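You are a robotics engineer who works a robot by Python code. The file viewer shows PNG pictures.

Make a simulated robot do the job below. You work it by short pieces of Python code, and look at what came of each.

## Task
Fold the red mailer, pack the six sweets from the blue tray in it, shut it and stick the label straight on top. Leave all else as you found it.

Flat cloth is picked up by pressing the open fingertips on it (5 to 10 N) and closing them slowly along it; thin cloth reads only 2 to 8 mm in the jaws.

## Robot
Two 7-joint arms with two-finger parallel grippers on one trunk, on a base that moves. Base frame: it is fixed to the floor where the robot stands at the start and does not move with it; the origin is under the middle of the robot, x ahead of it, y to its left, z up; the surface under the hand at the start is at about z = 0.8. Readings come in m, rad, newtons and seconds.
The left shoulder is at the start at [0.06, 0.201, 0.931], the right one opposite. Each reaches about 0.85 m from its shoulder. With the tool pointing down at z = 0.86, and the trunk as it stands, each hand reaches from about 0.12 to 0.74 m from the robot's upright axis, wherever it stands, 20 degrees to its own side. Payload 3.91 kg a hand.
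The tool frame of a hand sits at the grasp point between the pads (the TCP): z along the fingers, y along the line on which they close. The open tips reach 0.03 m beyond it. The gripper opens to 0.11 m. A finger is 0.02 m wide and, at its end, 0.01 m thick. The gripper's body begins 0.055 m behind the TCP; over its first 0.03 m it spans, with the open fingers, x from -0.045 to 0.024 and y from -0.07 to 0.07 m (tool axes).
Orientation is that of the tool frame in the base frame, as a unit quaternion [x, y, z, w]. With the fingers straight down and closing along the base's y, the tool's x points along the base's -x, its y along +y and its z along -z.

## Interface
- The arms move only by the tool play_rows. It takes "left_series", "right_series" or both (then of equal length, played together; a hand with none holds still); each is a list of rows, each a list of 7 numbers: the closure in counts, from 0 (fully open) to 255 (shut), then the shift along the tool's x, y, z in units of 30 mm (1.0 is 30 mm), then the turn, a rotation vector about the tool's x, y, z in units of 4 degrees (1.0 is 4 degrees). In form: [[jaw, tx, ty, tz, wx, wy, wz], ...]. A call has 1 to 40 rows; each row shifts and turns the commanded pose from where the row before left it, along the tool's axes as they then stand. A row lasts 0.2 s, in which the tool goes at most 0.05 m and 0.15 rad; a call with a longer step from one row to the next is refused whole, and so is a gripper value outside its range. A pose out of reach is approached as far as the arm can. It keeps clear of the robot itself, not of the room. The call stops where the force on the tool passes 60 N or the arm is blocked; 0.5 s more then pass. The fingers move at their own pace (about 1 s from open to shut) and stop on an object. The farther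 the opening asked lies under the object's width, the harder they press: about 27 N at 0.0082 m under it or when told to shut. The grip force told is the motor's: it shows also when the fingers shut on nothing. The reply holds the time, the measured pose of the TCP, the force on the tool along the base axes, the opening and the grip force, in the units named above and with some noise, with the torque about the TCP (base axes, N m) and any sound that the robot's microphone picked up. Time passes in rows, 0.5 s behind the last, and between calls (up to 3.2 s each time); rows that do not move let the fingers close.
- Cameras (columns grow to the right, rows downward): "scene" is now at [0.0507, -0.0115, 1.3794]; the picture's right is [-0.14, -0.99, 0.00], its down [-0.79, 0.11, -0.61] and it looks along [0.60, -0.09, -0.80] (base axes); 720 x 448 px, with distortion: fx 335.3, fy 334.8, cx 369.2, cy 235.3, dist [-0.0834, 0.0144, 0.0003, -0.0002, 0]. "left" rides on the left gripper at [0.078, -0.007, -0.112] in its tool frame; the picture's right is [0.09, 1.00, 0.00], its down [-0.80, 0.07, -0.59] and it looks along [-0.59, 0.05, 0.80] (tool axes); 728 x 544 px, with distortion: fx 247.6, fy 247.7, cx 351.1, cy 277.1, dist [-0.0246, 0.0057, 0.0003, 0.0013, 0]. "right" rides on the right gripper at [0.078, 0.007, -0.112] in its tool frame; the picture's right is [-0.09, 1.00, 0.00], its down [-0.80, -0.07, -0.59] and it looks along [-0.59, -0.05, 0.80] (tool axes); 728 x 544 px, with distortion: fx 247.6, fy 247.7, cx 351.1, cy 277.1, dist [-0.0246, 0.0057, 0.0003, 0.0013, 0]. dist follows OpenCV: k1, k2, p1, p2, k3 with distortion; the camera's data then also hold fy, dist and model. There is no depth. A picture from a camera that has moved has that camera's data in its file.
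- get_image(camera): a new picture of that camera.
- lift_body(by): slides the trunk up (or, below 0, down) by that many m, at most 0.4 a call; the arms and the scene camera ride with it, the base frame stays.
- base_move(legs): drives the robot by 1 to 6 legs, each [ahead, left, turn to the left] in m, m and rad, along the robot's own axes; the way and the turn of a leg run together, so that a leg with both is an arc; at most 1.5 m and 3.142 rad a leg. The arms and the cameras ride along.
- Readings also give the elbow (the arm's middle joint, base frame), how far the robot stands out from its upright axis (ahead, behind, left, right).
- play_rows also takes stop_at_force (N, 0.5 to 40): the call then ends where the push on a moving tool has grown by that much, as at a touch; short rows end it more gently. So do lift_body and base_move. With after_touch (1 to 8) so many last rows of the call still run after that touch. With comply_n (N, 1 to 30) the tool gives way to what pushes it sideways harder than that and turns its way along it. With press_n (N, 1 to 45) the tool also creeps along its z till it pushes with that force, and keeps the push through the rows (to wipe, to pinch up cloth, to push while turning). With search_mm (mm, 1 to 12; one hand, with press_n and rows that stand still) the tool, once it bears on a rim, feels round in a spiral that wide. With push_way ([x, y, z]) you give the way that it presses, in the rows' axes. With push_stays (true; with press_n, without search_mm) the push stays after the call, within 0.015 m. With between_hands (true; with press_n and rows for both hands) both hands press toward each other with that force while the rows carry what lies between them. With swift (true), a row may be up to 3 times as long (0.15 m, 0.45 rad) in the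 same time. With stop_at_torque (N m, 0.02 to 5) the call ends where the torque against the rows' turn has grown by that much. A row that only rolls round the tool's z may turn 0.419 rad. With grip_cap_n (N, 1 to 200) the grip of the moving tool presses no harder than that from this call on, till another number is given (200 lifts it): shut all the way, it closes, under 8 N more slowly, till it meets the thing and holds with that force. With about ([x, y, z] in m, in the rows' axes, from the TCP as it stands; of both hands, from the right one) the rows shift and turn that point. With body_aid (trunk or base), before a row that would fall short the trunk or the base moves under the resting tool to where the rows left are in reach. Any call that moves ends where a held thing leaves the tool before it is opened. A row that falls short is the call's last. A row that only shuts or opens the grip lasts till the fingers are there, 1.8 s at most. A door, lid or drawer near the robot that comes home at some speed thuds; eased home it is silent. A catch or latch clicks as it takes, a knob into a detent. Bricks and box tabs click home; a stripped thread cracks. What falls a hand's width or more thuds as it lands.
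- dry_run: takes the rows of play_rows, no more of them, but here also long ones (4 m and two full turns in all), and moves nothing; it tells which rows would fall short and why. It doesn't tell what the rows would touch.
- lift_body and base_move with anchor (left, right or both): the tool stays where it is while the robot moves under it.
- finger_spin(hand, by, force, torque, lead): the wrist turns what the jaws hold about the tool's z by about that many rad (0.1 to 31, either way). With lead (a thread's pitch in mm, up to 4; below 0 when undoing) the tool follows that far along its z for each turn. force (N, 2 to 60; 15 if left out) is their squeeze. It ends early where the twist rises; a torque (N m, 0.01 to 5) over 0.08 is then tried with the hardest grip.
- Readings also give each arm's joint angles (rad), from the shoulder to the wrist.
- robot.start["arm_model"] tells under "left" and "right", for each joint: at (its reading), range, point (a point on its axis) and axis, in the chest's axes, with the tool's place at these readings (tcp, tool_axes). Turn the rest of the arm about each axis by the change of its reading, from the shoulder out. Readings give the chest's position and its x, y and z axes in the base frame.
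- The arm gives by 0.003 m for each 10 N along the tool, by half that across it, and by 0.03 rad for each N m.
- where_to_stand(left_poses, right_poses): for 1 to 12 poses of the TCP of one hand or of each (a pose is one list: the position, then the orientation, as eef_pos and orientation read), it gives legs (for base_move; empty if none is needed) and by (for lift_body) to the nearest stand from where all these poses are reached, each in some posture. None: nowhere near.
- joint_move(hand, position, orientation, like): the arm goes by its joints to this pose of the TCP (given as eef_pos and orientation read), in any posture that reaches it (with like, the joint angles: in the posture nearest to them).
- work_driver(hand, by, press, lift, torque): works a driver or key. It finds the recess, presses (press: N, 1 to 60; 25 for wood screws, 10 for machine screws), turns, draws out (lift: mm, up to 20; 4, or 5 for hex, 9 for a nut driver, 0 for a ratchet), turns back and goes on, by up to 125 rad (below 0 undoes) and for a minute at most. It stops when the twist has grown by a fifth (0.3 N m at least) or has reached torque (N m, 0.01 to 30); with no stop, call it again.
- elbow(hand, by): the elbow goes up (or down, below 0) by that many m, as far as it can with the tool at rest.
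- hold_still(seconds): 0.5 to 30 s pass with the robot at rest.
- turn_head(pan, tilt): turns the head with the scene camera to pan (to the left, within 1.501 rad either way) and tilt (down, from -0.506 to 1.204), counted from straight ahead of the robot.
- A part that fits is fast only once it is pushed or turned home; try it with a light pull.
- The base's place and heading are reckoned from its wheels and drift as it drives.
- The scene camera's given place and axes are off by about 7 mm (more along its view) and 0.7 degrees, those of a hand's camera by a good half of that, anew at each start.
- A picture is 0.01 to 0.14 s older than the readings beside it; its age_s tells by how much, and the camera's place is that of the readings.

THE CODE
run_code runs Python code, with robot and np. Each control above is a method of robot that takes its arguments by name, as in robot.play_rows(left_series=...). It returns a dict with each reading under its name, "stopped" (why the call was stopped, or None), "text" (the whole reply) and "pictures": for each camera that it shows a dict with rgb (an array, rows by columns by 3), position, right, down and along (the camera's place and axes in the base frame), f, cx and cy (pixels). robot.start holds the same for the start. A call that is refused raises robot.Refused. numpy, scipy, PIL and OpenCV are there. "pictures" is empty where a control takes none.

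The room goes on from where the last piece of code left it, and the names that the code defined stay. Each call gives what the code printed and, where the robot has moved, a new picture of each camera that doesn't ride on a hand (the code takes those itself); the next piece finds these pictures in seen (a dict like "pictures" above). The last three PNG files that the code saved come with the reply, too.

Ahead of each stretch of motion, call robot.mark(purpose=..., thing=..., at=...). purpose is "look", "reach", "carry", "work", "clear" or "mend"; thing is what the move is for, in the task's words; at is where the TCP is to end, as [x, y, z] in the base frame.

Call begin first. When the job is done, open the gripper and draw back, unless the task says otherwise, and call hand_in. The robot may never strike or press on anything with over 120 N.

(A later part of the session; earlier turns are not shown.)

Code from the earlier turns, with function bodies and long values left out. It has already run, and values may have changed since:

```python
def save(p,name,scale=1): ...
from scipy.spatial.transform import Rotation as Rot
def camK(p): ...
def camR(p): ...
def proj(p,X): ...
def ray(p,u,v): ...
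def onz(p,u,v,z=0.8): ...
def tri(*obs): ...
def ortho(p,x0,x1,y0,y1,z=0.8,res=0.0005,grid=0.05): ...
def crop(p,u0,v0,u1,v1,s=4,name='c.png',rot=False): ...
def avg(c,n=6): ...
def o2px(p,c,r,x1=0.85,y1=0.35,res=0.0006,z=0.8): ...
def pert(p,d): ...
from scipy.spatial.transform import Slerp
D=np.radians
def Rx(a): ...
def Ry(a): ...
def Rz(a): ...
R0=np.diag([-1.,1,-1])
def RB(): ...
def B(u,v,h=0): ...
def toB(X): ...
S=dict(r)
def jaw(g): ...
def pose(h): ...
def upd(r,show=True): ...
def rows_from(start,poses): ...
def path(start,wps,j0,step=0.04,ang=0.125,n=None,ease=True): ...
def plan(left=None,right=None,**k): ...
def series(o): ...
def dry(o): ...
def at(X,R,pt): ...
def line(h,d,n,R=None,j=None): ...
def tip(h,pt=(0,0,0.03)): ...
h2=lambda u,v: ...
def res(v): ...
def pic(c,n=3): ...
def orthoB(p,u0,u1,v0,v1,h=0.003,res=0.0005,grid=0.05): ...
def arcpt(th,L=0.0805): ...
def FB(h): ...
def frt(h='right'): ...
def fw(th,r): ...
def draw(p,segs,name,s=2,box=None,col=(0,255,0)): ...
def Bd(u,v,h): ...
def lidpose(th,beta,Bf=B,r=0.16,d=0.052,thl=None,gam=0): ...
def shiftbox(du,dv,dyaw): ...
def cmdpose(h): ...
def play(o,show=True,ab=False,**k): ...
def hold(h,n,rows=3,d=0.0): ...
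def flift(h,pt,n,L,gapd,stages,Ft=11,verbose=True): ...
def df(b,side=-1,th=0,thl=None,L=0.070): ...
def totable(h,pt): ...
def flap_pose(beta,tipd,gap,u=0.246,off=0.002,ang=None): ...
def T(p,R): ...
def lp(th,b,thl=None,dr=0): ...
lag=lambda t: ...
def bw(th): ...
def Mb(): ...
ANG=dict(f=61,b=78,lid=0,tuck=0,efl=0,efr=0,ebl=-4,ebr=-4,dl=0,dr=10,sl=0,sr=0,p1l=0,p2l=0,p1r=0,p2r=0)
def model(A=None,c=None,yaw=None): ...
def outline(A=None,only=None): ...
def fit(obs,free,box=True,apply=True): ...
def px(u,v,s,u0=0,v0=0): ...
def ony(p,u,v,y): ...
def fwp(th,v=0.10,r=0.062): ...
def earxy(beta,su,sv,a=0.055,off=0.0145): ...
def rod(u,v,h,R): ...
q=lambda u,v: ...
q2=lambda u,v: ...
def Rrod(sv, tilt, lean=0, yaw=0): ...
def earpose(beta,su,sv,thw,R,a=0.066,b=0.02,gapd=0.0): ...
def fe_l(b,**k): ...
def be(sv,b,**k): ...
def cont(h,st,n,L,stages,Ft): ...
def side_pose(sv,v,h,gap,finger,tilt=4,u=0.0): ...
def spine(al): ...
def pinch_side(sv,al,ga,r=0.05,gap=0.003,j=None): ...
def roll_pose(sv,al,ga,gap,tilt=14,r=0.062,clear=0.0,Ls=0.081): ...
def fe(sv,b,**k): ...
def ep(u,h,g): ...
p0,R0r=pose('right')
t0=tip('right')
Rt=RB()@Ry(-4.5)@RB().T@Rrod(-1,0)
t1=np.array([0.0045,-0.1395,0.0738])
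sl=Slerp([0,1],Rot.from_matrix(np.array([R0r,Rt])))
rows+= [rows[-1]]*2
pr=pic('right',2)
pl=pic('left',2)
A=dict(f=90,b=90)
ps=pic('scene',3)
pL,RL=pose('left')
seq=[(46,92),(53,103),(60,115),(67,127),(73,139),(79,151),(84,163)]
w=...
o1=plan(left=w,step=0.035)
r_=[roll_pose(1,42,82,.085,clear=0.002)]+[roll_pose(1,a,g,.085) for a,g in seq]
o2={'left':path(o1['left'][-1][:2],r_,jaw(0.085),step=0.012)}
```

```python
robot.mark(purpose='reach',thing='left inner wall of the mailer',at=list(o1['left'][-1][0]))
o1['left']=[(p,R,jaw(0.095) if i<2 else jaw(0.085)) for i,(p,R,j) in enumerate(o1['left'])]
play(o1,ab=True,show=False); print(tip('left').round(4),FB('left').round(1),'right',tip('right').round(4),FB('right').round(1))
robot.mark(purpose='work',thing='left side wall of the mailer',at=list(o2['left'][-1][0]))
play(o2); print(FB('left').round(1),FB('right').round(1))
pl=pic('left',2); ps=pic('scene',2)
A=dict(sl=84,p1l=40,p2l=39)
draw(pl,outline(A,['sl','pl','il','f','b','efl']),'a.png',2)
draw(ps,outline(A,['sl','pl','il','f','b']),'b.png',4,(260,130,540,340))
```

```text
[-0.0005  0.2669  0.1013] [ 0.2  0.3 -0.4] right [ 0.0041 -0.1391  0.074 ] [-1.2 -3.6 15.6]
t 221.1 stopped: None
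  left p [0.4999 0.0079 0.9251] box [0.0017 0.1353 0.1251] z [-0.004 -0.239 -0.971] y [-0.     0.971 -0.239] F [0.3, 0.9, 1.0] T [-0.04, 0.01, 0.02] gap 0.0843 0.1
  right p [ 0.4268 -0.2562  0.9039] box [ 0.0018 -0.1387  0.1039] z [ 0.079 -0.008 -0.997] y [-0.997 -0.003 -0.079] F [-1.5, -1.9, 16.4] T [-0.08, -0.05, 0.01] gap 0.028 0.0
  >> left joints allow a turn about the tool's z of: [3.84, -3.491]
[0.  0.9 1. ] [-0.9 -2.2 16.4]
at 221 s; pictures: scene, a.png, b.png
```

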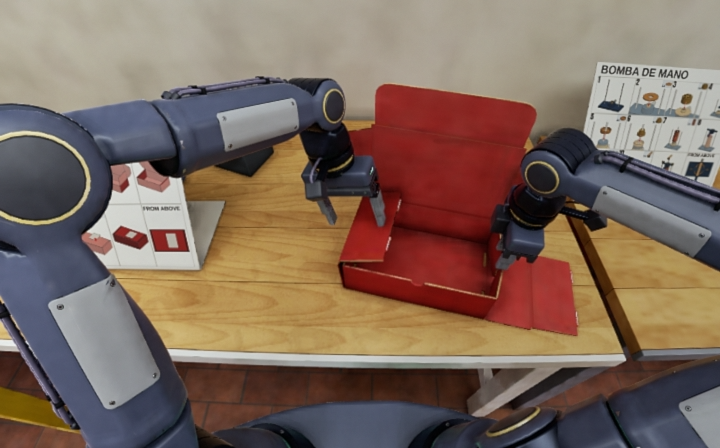

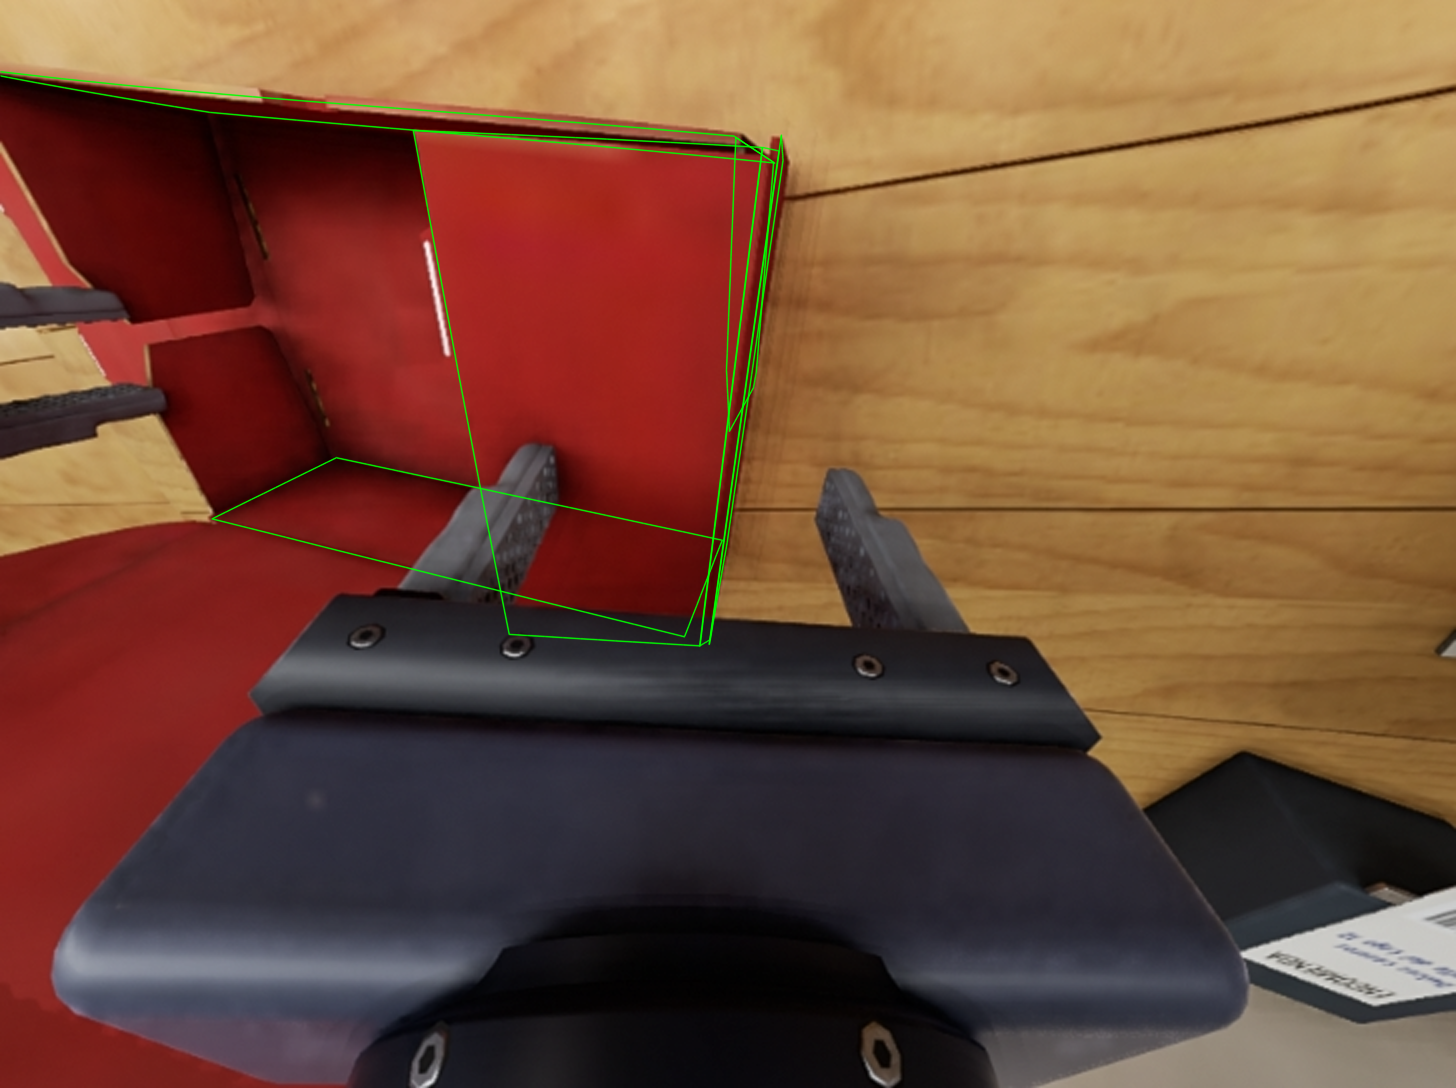

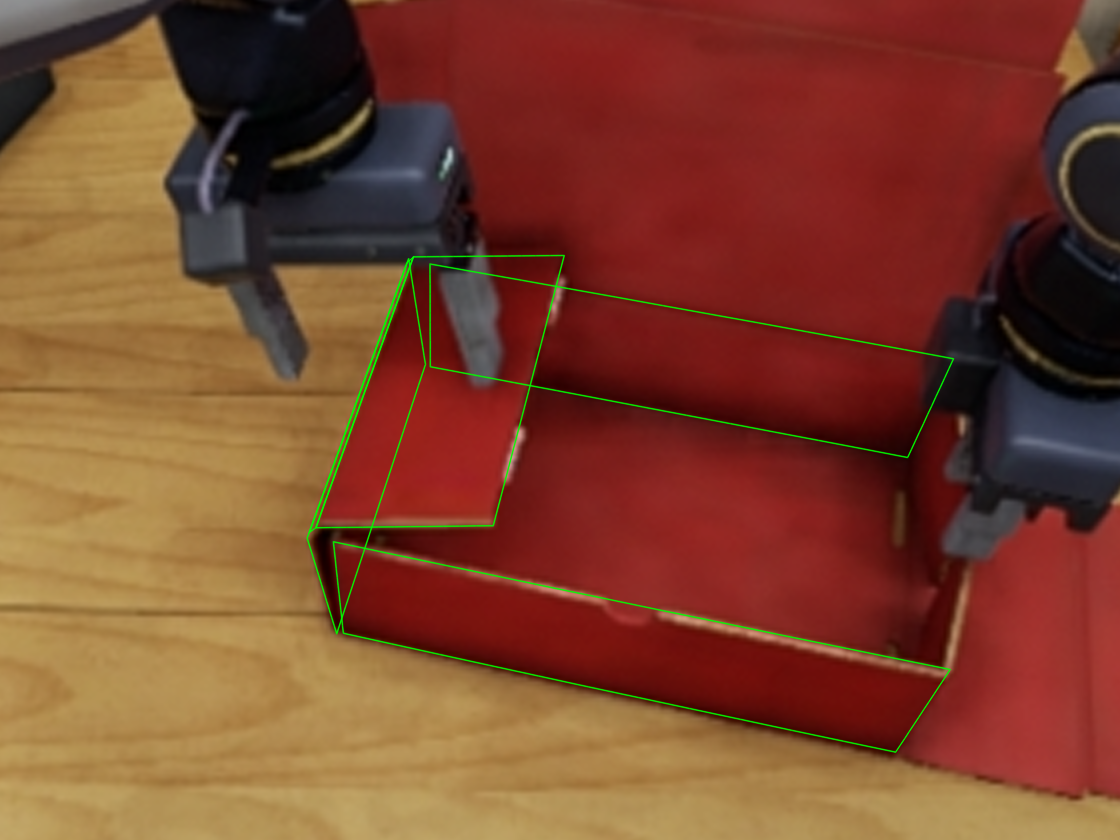

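```python
def roll2(sv,al,ga,tilt,vo=0.1368,r=0.062,gmax=0.085,clear=0.0):
    p,R,j=roll_pose(sv,al,ga,0.05,tilt=tilt,r=r,clear=clear)
    X=toB(p+R@[0,-sv*0.025,0.03]); vi=abs(X[1])
    g=float(np.clip((vo-vi)/np.cos(D(tilt)),0.004,gmax))
    return side_pose(sv,vi,X[2],g,'i',tilt=tilt)
rows=[roll_pose(1,86,169,.081),roll_pose(1,87.5,175,.076),roll_pose(1,88.5,181,.071),roll_pose(1,89,188,.066),roll2(1,89,195,14,0.138),roll2(1,89.5,203,14,0.1375),roll2(1,89.5,211,14,0.137)]
for p,R,j in rows:
    g=0.11*(1-j/255); print(round(g,4),toB(p+R@[0,-g/2,.03]).round(4),toB(p+R@[0,g/2,.03]).round(4))
robot.mark(purpose='work',thing='left inner wall of the mailer',at=list(rows[-1][0]))
play({'left':rows},stop_at_force=10); print(FB('left').round(1),FB('right').round(1))
pl=pic('left',2); ps=pic('scene',2)
A=dict(sl=89.5,p1l=61,p2l=60.5)
draw(pl,outline(A,['sl','pl','il','f','b']),'a.png',2)
draw(ps,outline(A,['sl','pl','il','f','b']),'b.png',4,(260,130,540,340))
```

```text
0.081 [-0.      0.0823  0.0989] [-0.      0.1609  0.0793]
0.076 [0.     0.0789 0.0932] [-0.      0.1526  0.0748]
0.071 [0.     0.0767 0.0873] [0.     0.1456 0.0701]
0.066 [0.     0.0759 0.0803] [0.     0.14   0.0644]
0.0633 [0.     0.0766 0.0734] [-0.      0.138   0.0581]
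0.0617 [-0.      0.0776  0.0656] [0.     0.1375 0.0506]
0.0584 [-0.      0.0804  0.058 ] [-0.      0.137   0.0439]
t 223.6 stopped: None
  left p [ 0.4926 -0.0098  0.8793] box [-0.0006  0.1163  0.0793] z [ 0.007 -0.251 -0.968] y [-0.003  0.968 -0.251] F [-0.6, -0.4, 1.4] T [-0.07, 0.06, 0.01] gap 0.0588 0.2
  right p [ 0.427  -0.2564  0.9041] box [ 0.0021 -0.1389  0.1041] z [ 0.076 -0.002 -0.997] y [-0.997 -0.003 -0.076] F [-2.6, -0.7, 16.7] T [-0.12, -0.08, 0.04] gap 0.0281 0.1
  >> left joints allow a turn about the tool's z of: [3.84, -3.491]
[-0.5 -0.5  1.4] [-2.3 -1.4 16.7]
at 224 s; pictures: scene, a.png, b.png
```

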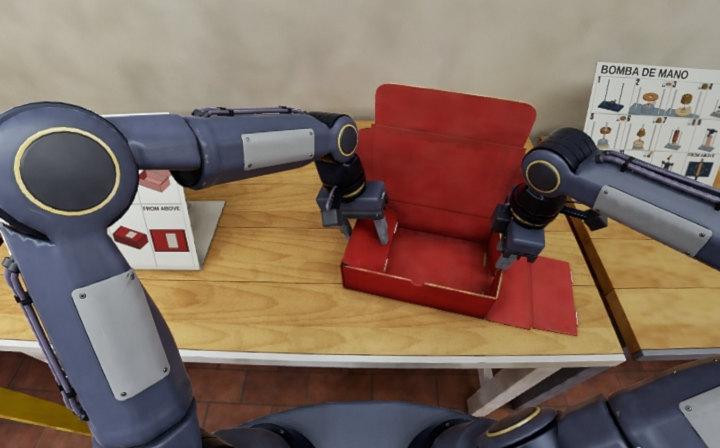

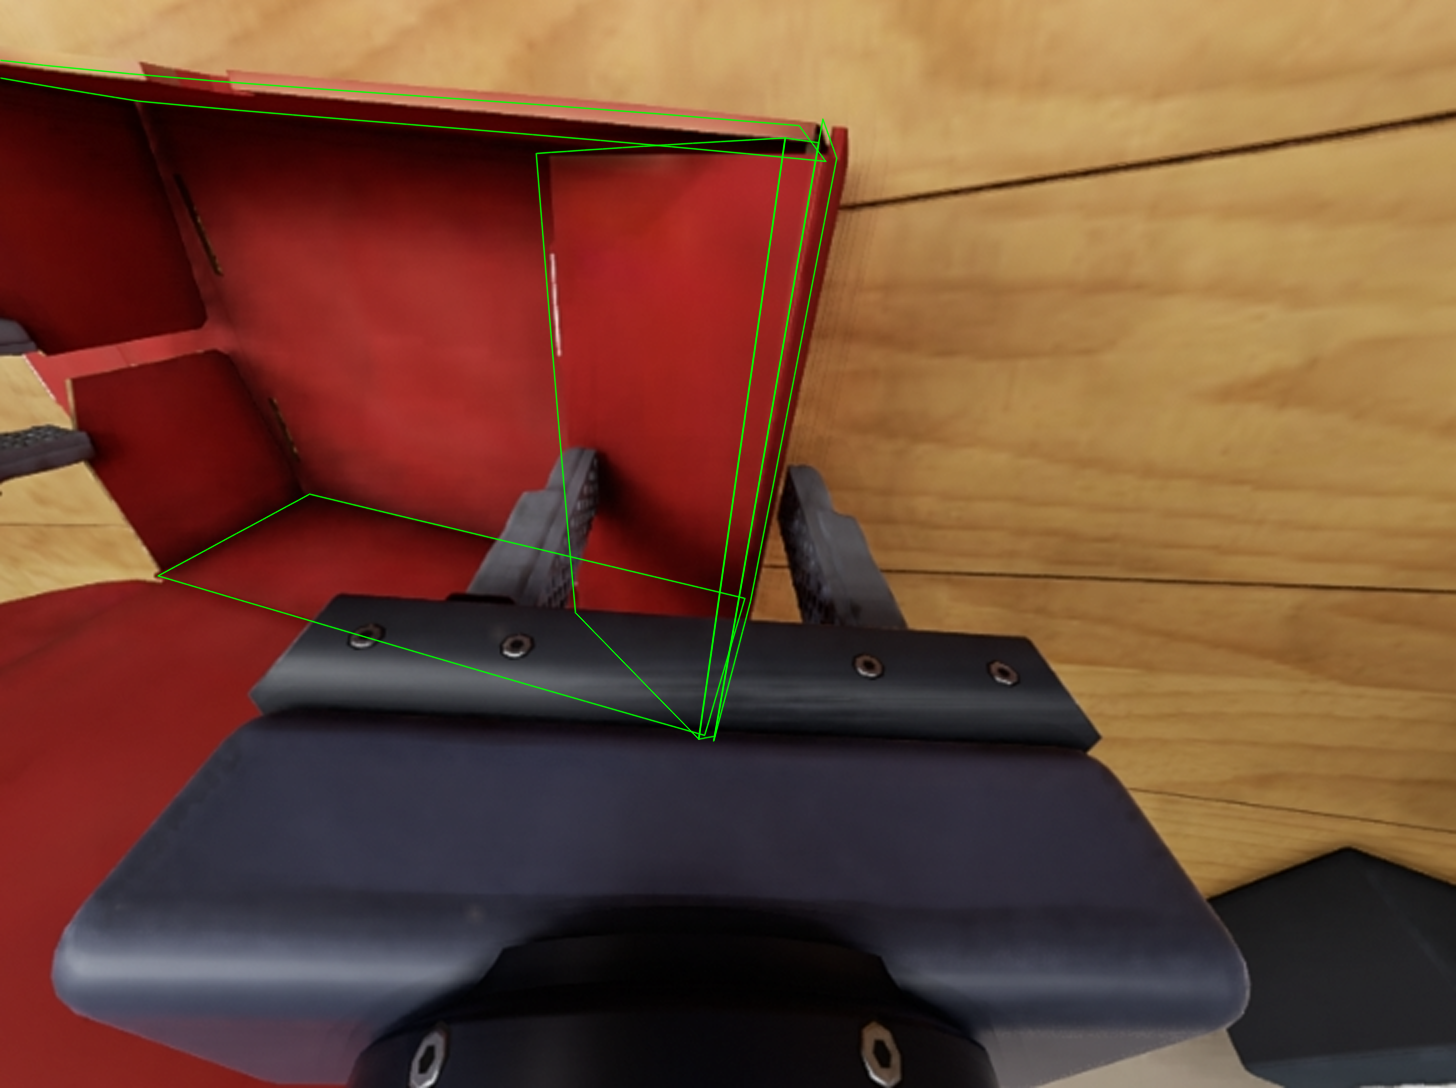

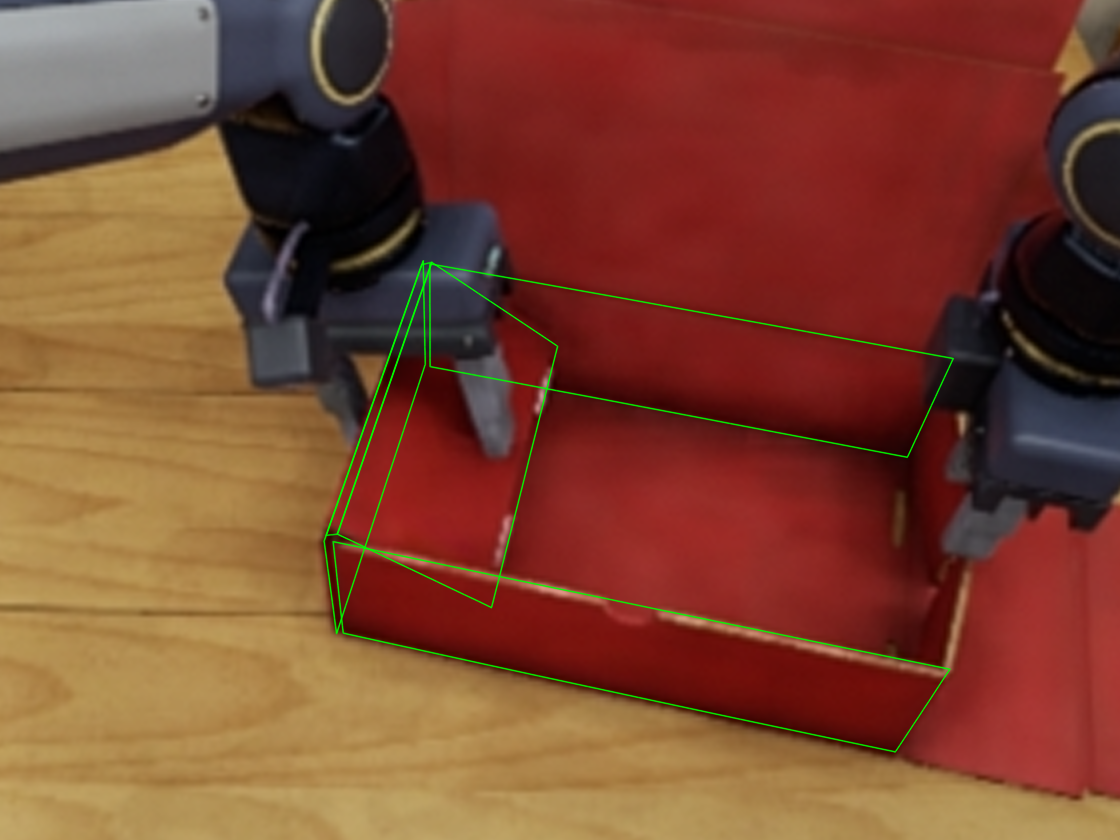

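```python
rows=[roll2(1,89,g,t,0.1372) for g,t in [(220,13.5),(228,12.5),(236,11),(243,9),(250,7),(256,5),(261,3)]]
rows+=[rows[-1]]
for p,R,j in rows:
    g=0.11*(1-j/255); print(round(g,4),toB(p+R@[0,-g/2,.03]).round(4),toB(p+R@[0,g/2,.03]).round(4))
robot.mark(purpose='work',thing='left inner wall of the mailer',at=list(rows[-1][0]))
play({'left':rows},stop_at_force=12); print(FB('left').round(1),FB('right').round(1))
pl=pic('left',2); ps=pic('scene',2); pr=pic('right',2)
A=dict(sl=89.5,p1l=86,p2l=85.5)
save(pl,'a.png',2)
draw(ps,outline(A,['sl','pl','il','f','b']),'b.png',4,(260,130,540,340))
save(pr,'c.png',2)
```

```text
0.0533 [-0.      0.0854  0.05  ] [-0.      0.1372  0.0376]
0.0481 [0.     0.0902 0.0435] [0.     0.1372 0.0331]
0.042 [-0.      0.0959  0.0377] [-0.      0.1372  0.0297]
0.036 [-0.      0.1016  0.0333] [0.     0.1372 0.0277]
0.0296 [-0.      0.1078  0.0296] [0.     0.1372 0.026 ]
0.0239 [-0.      0.1134  0.0271] [0.     0.1372 0.025 ]
0.0189 [0.     0.1183 0.0254] [0.     0.1372 0.0244]
0.0189 [0.     0.1183 0.0254] [0.     0.1372 0.0244]
t 225.5 stopped: None
  left p [ 0.4968 -0.0009  0.8576] box [0.001  0.126  0.0576] z [-0.003 -0.049 -0.999] y [ 0.002  0.999 -0.049] F [-2.1, -5.3, 4.0] T [-0.17, 0.07, -0.01] gap 0.02 6.4
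  right p [ 0.427  -0.2568  0.9041] box [ 0.0022 -0.1393  0.1041] z [ 0.076  0.    -0.997] y [-0.997 -0.004 -0.076] F [-1.8, -1.3, 16.6] T [-0.07, -0.13, 0.0] gap 0.0289 0.1
  >> left joints allow a turn about the tool's z of: [3.84, -3.491]
[-0.6 -5.7  4. ] [-1.4 -1.7 16.6]
at 226 s; pictures: scene, a.png, b.png, c.png
```

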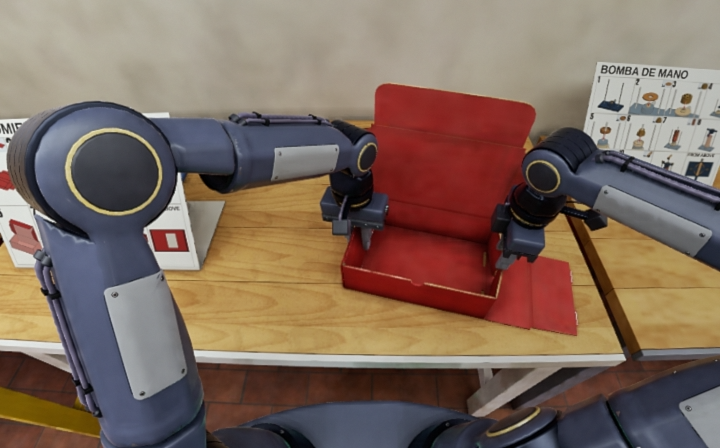

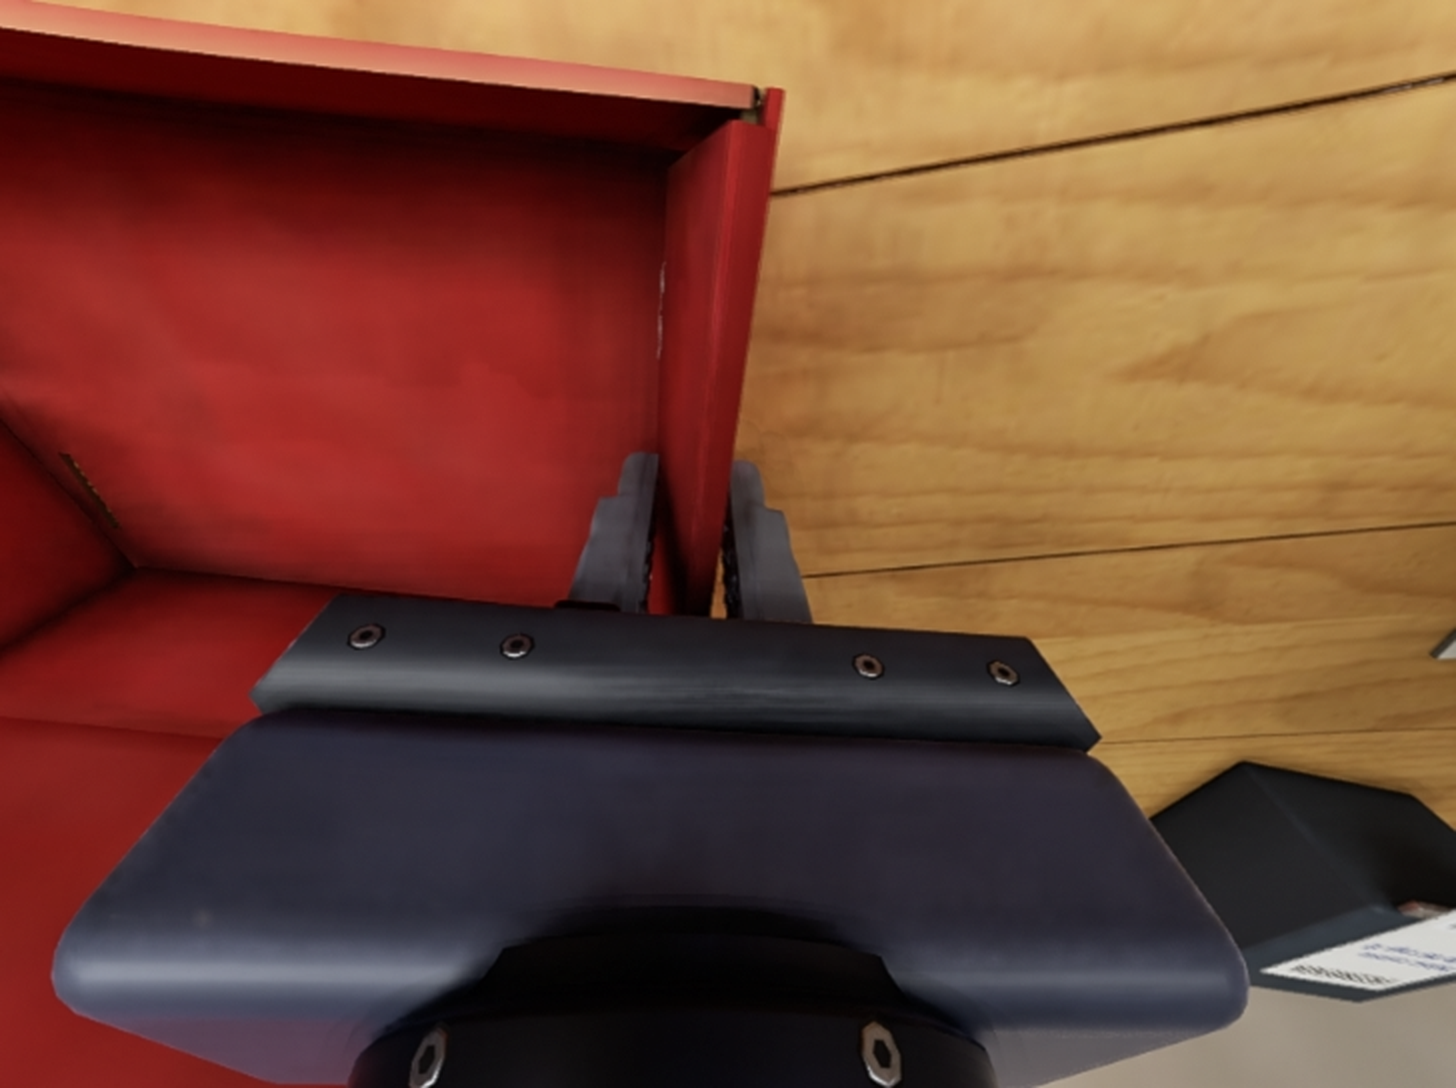

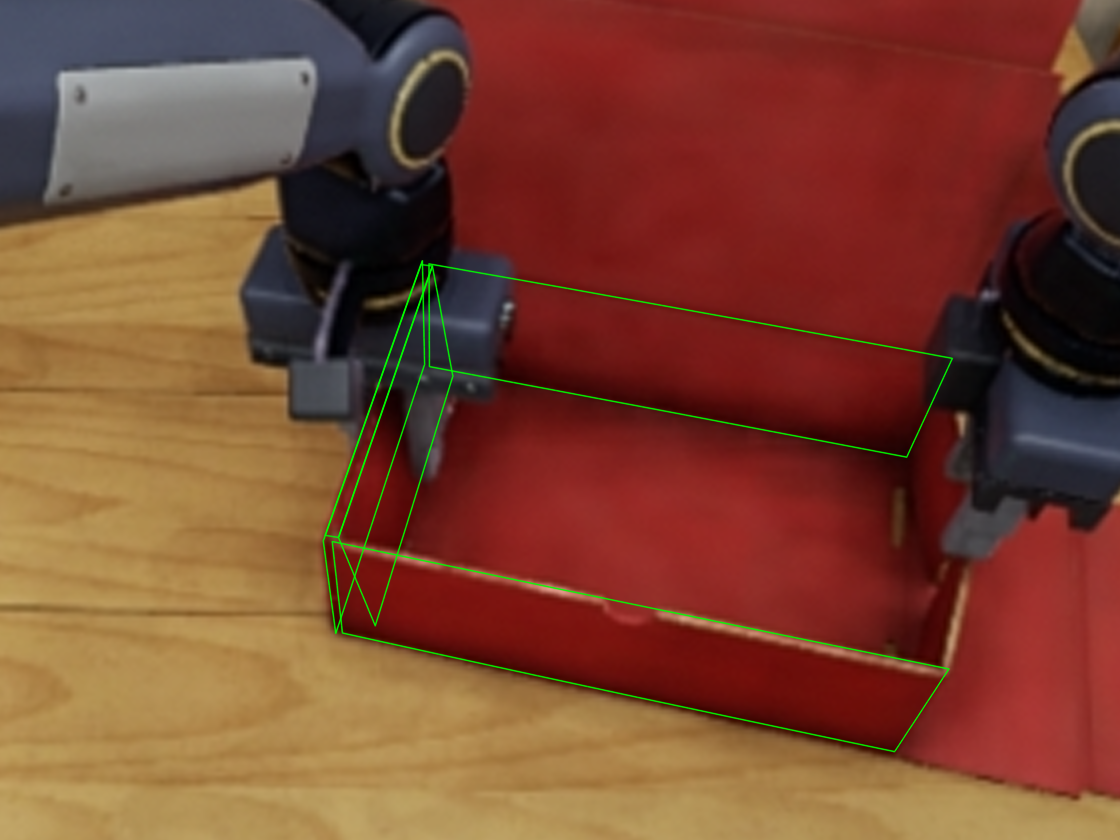

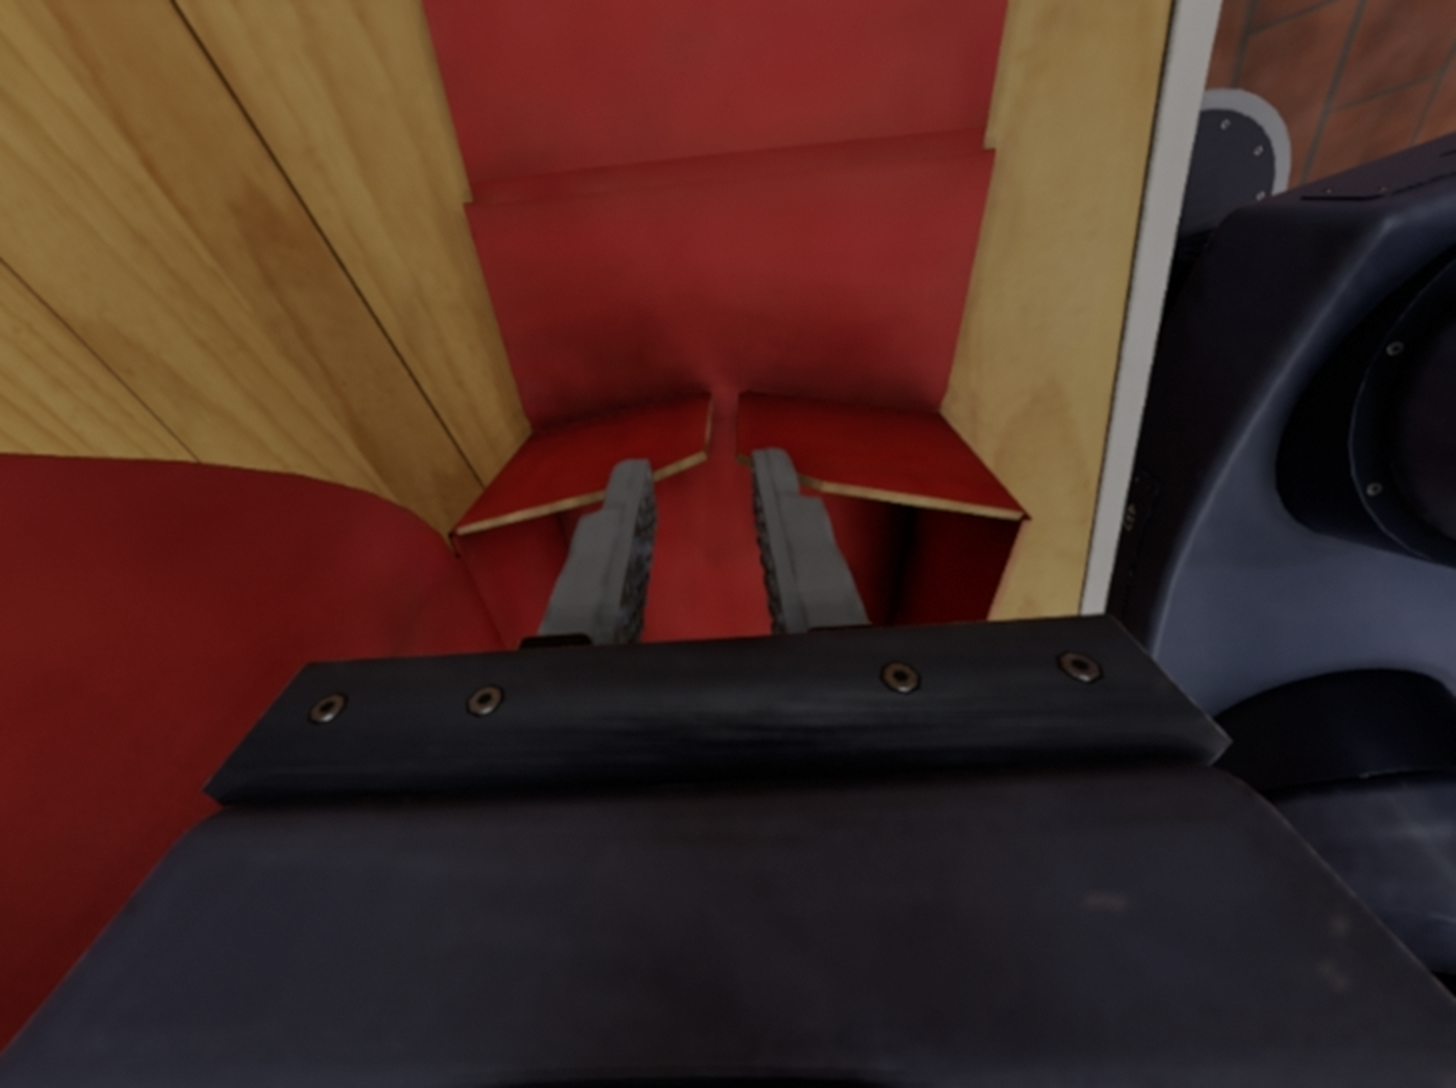

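```python
Rv=RB()@R0
rows=[(B(0,v,0.0555),RB()@Rx(-t)@R0,jaw(g)) for v,t,g in [(0.1283,2,0.015),(0.1295,1,0.011),(0.1303,0,0.006),(0.1305,0,0.0)]]
rows+=[rows[-1]]*2
robot.mark(purpose='work',thing='left inner wall of the mailer',at=list(rows[-1][0]))
play({'left':rows},ab=True); print(FB('left').round(1),FB('right').round(1))
pl=pic('left',2); ps=pic('scene',2)
save(pl,'a.png',2); crop(ps,300,170,440,310,7,'b.png')
```

```text
t 228.0 stopped: None
  left p [0.498  0.0067 0.8547] box [0.0002 0.1336 0.0547] z [-0.002 -0.    -1.   ] y [-0.002  1.    -0.   ] F [1.2, -1.3, -0.4] T [0.16, -0.15, 0.01] gap 0.0088 25.1
  right p [ 0.4268 -0.2559  0.9039] box [ 0.0018 -0.1385  0.1039] z [ 0.076  0.    -0.997] y [-0.997 -0.001 -0.076] F [-2.6, -0.9, 15.6] T [-0.1, -0.19, 0.0] gap 0.0295 0.1
  >> left joints allow a turn about the tool's z of: [3.84, -3.491]
[ 1.5 -0.9 -0.4] [-2.3 -1.6 15.6]
at 228 s; pictures: scene, a.png, b.png
```

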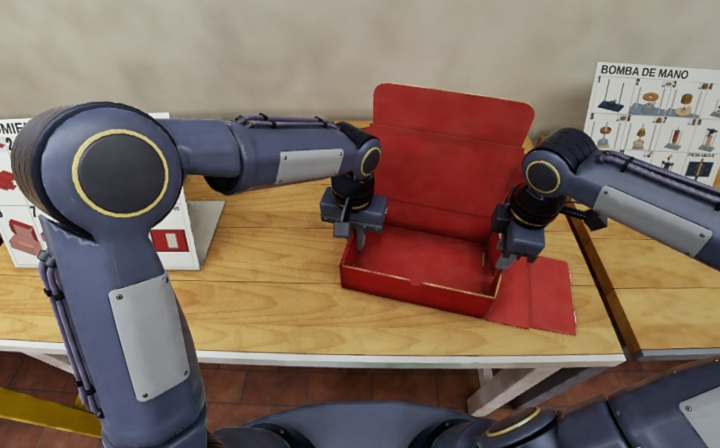

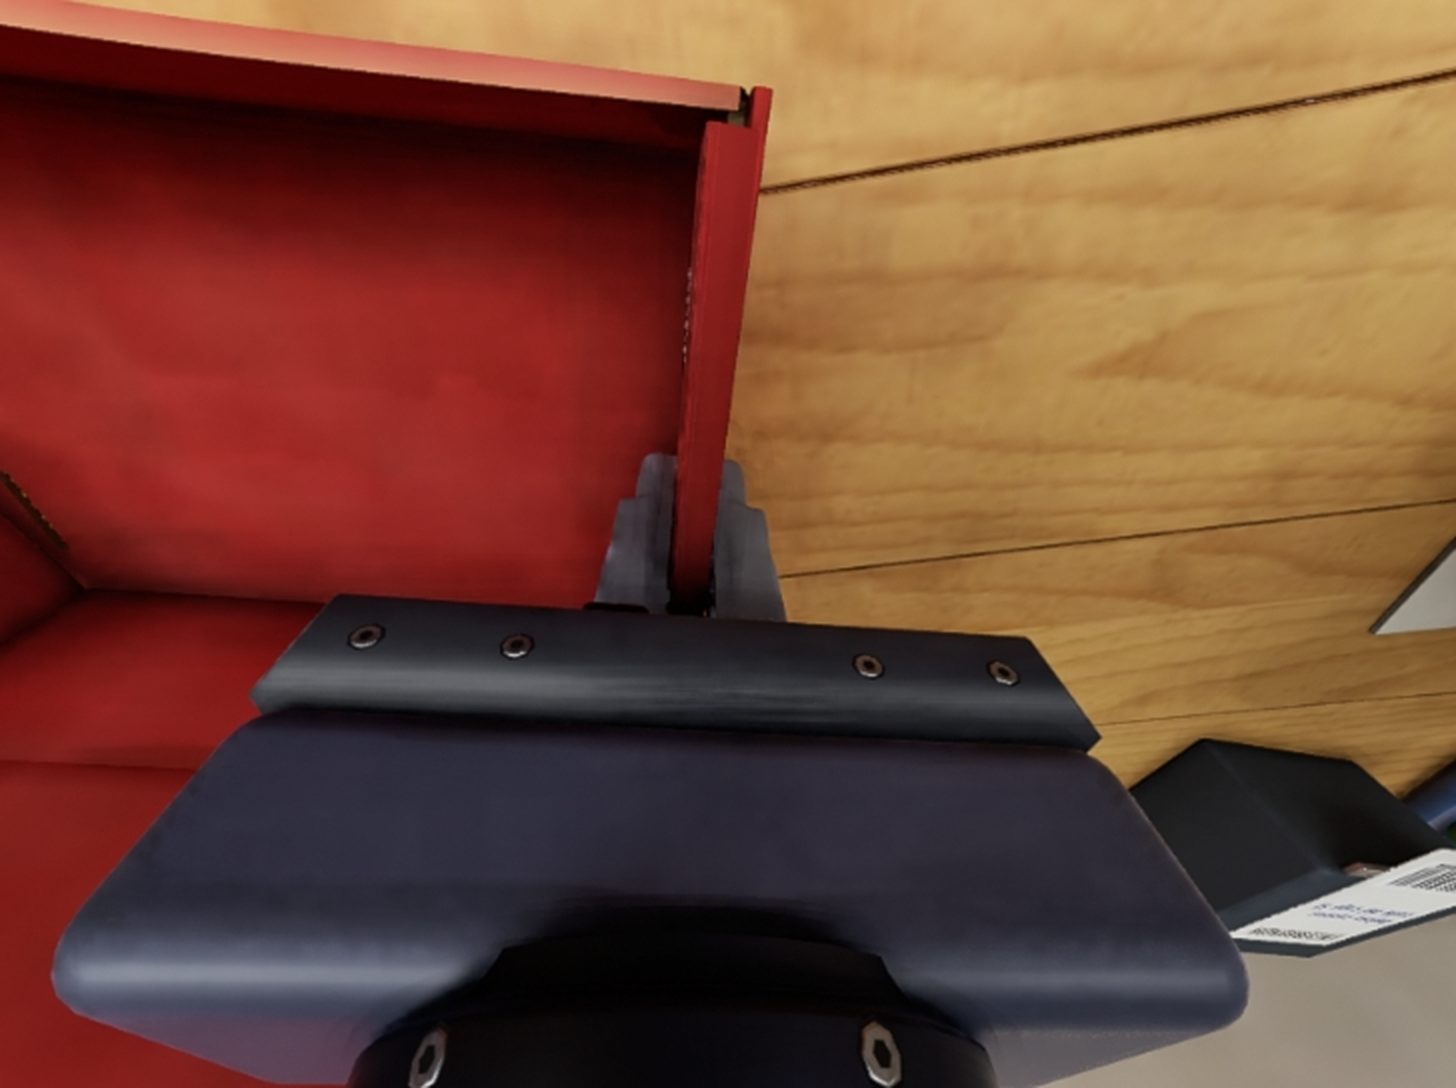

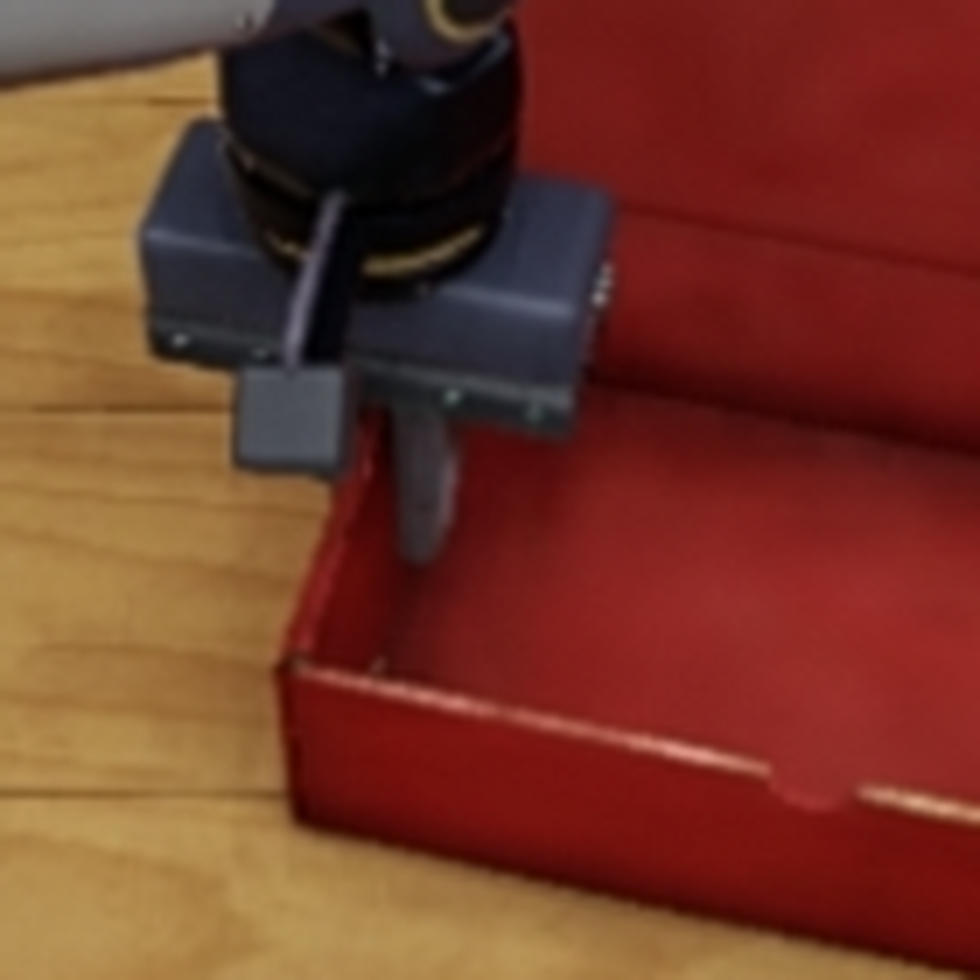

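```python
print(S['text']); print([k for k in S])
pl=pic('left',6)
crop(pl,300,30,420,250,6,'a.png')
pr=pic('right',4); save(pr,'b.png',1.5)
```

```text
t: 228.0
left_eef_pos: [0.498, 0.0067, 0.8547]
left_orientation: [0.134, 0.991, 0.0, -0.001]
left_contact_force: [1.2, -1.3, -0.4]
left_mean force: [0.46, -1.49, -0.24]
left_wrist_torque: [0.16, -0.15, 0.01]
left_finger_gap: 0.0088
left_grip_force: 25.1
left_joint angles: [-0.52, 0.7, 0.003, 1.58, -0.349, 1.068, 0.452]
left_elbow: [0.291, 0.1895, 1.21]
right_eef_pos: [0.4268, -0.2559, 0.9039]
right_orientation: [-0.605, 0.795, -0.03, 0.023]
right_contact_force: [-2.6, -0.9, 15.6]
right_mean force: [-2.43, -1.13, 16.36]
right_wrist_torque: [-0.1, -0.19, 0.0]
right_finger_gap: 0.0295
right_grip_force: 0.1
right_joint angles: [1.145, 0.496, 1.524, 1.972, -0.894, 1.36, -0.625]
right_elbow: [0.1718, -0.4417, 1.1564]
left joints allow a turn about the tool's z of: [3.84, -3.491]
trunk travel left (down, up): [-0.374, 0.216]
robot x, y, heading: [0.0452, 0.0013, -0.001]
stands out: [0.51, 0.287, 0.296, 0.523]
chest position: [0.0445, -0.0004, 0.9309]
chest axes: [[1.0, 0.0007, -0.0009], [-0.0007, 1.0, 0.0006], [0.0009, -0.0006, 1.0]]
head pan, tilt: [-0.03, 0.901]
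['stopped', 'text', 't', 'left_eef_pos', 'left_orientation', 'left_contact_force', 'left_wrist_torque', 'left_finger_gap', 'left_grip_force', 'left_joint angles', 'left_elbow', 'right_eef_pos', 'right_orientation', 'right_contact_force', 'right_wrist_torque', 'right_finger_gap', 'right_grip_force', 'right_joint angles', 'right_elbow', 'trunk travel left (down, up)', 'robot x, y, heading', 'stands out', 'chest position', 'chest axes', 'head pan, tilt', 'pictures', "left joints allow a turn about the tool's z of", "right joints allow a turn about the tool's z of", 'left_mean force', 'left_still pressing with', 'right_mean force', 'stopped in row 4 (right hand)', 'stopped in row 15 (right hand)', 'stopped in row 6 (right hand)', 'stopped in row 8 (right hand)', 'cut short', 'right hand out of reach, approached as far as the arm can', 'right_still pressing with', 'stopped in row 6 (left hand)']
at 228 s; pictures: a.png, b.png
```

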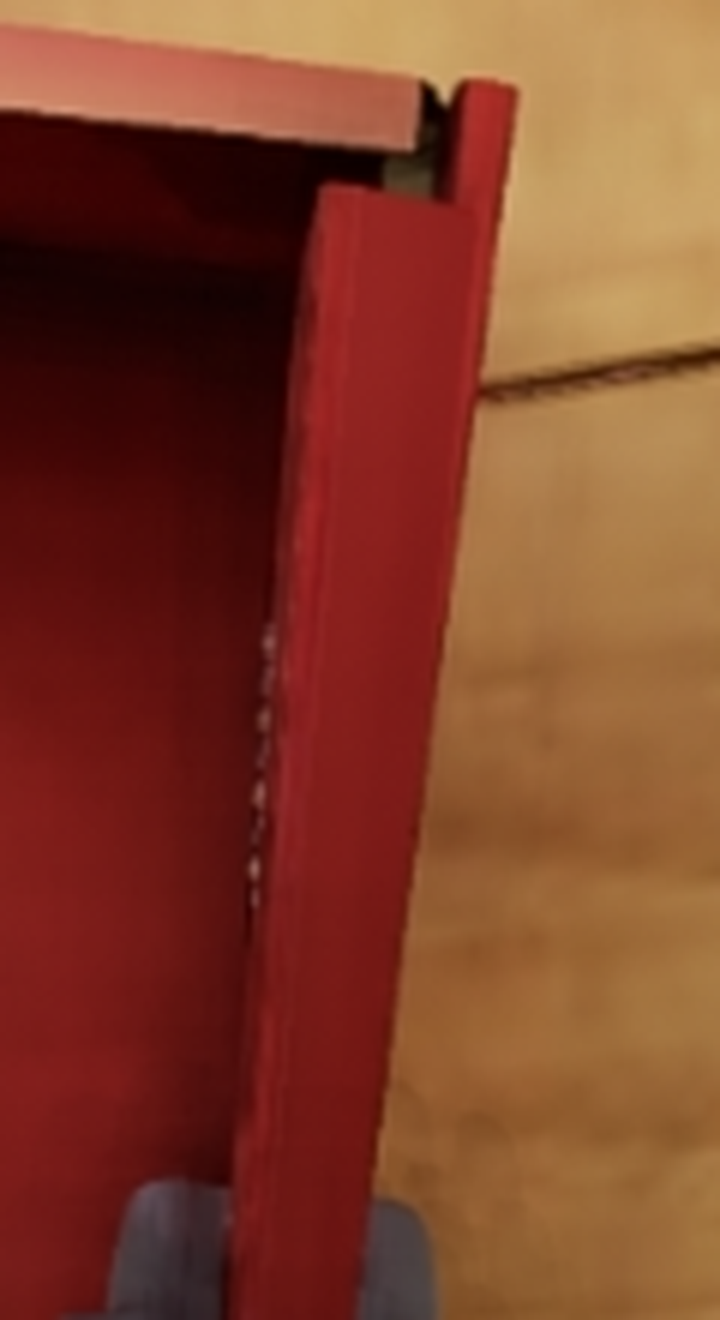

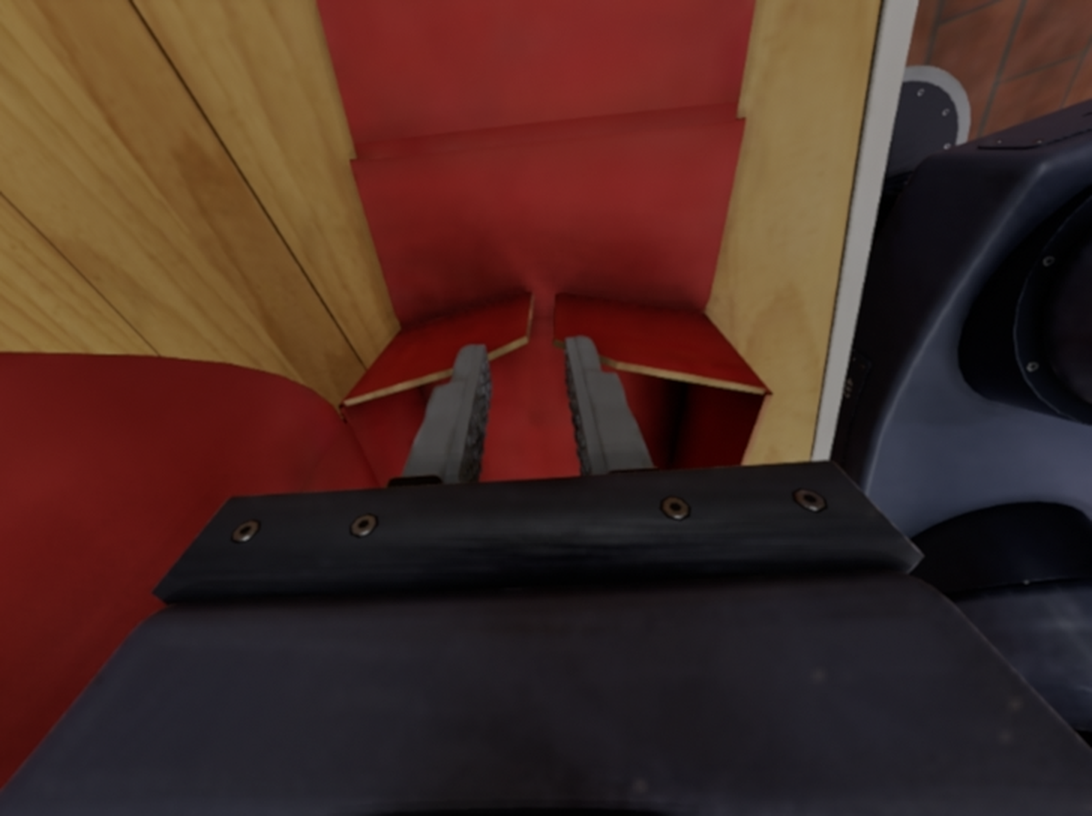

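```python
for uv in [(268,630),(253,890),(283,690),(300,300)]:
    print(toB(onz(pl,*px(*uv,6,300,30),z=0.803)).round(4))
robot.mark(purpose='work',thing='left inner wall of the mailer',at=list(pose('left')[0]-[0,0,0.002]))
r=play({'left':line('left',[0,0,-0.006],4)+line('left',[0,0,-0.006],1)*2},stop_at_force=25); print(FB('left').round(1),FB('right').round(1))
pl=pic('left',4); crop(pl,300,30,420,250,6,'a.png')
```

```text
[-0.0571  0.1284  0.003 ]
[-0.0328  0.1285  0.003 ]
[-0.052   0.1302  0.003 ]
[-0.0825  0.1293  0.003 ]
t 229.6 stopped: None
  left p [0.4972 0.0059 0.8552] box [-0.0004  0.1326  0.0552] z [-0.002  0.002 -1.   ] y [-0.002  1.     0.002] F [-0.2, 1.3, 12.9] T [0.25, 0.01, -0.01] gap 0.0085 24.3
  right p [ 0.4269 -0.2558  0.904 ] box [ 0.0018 -0.1383  0.104 ] z [ 0.077  0.002 -0.997] y [-0.997 -0.001 -0.077] F [-0.3, -0.8, 16.9] T [-0.09, -0.18, -0.01] gap 0.0293 0.0
  >> left joints allow a turn about the tool's z of: [3.84, -3.491]
[-0.5  1.2 12.9] [-0.1 -0.9 16.9]
at 230 s; pictures: scene, a.png
```

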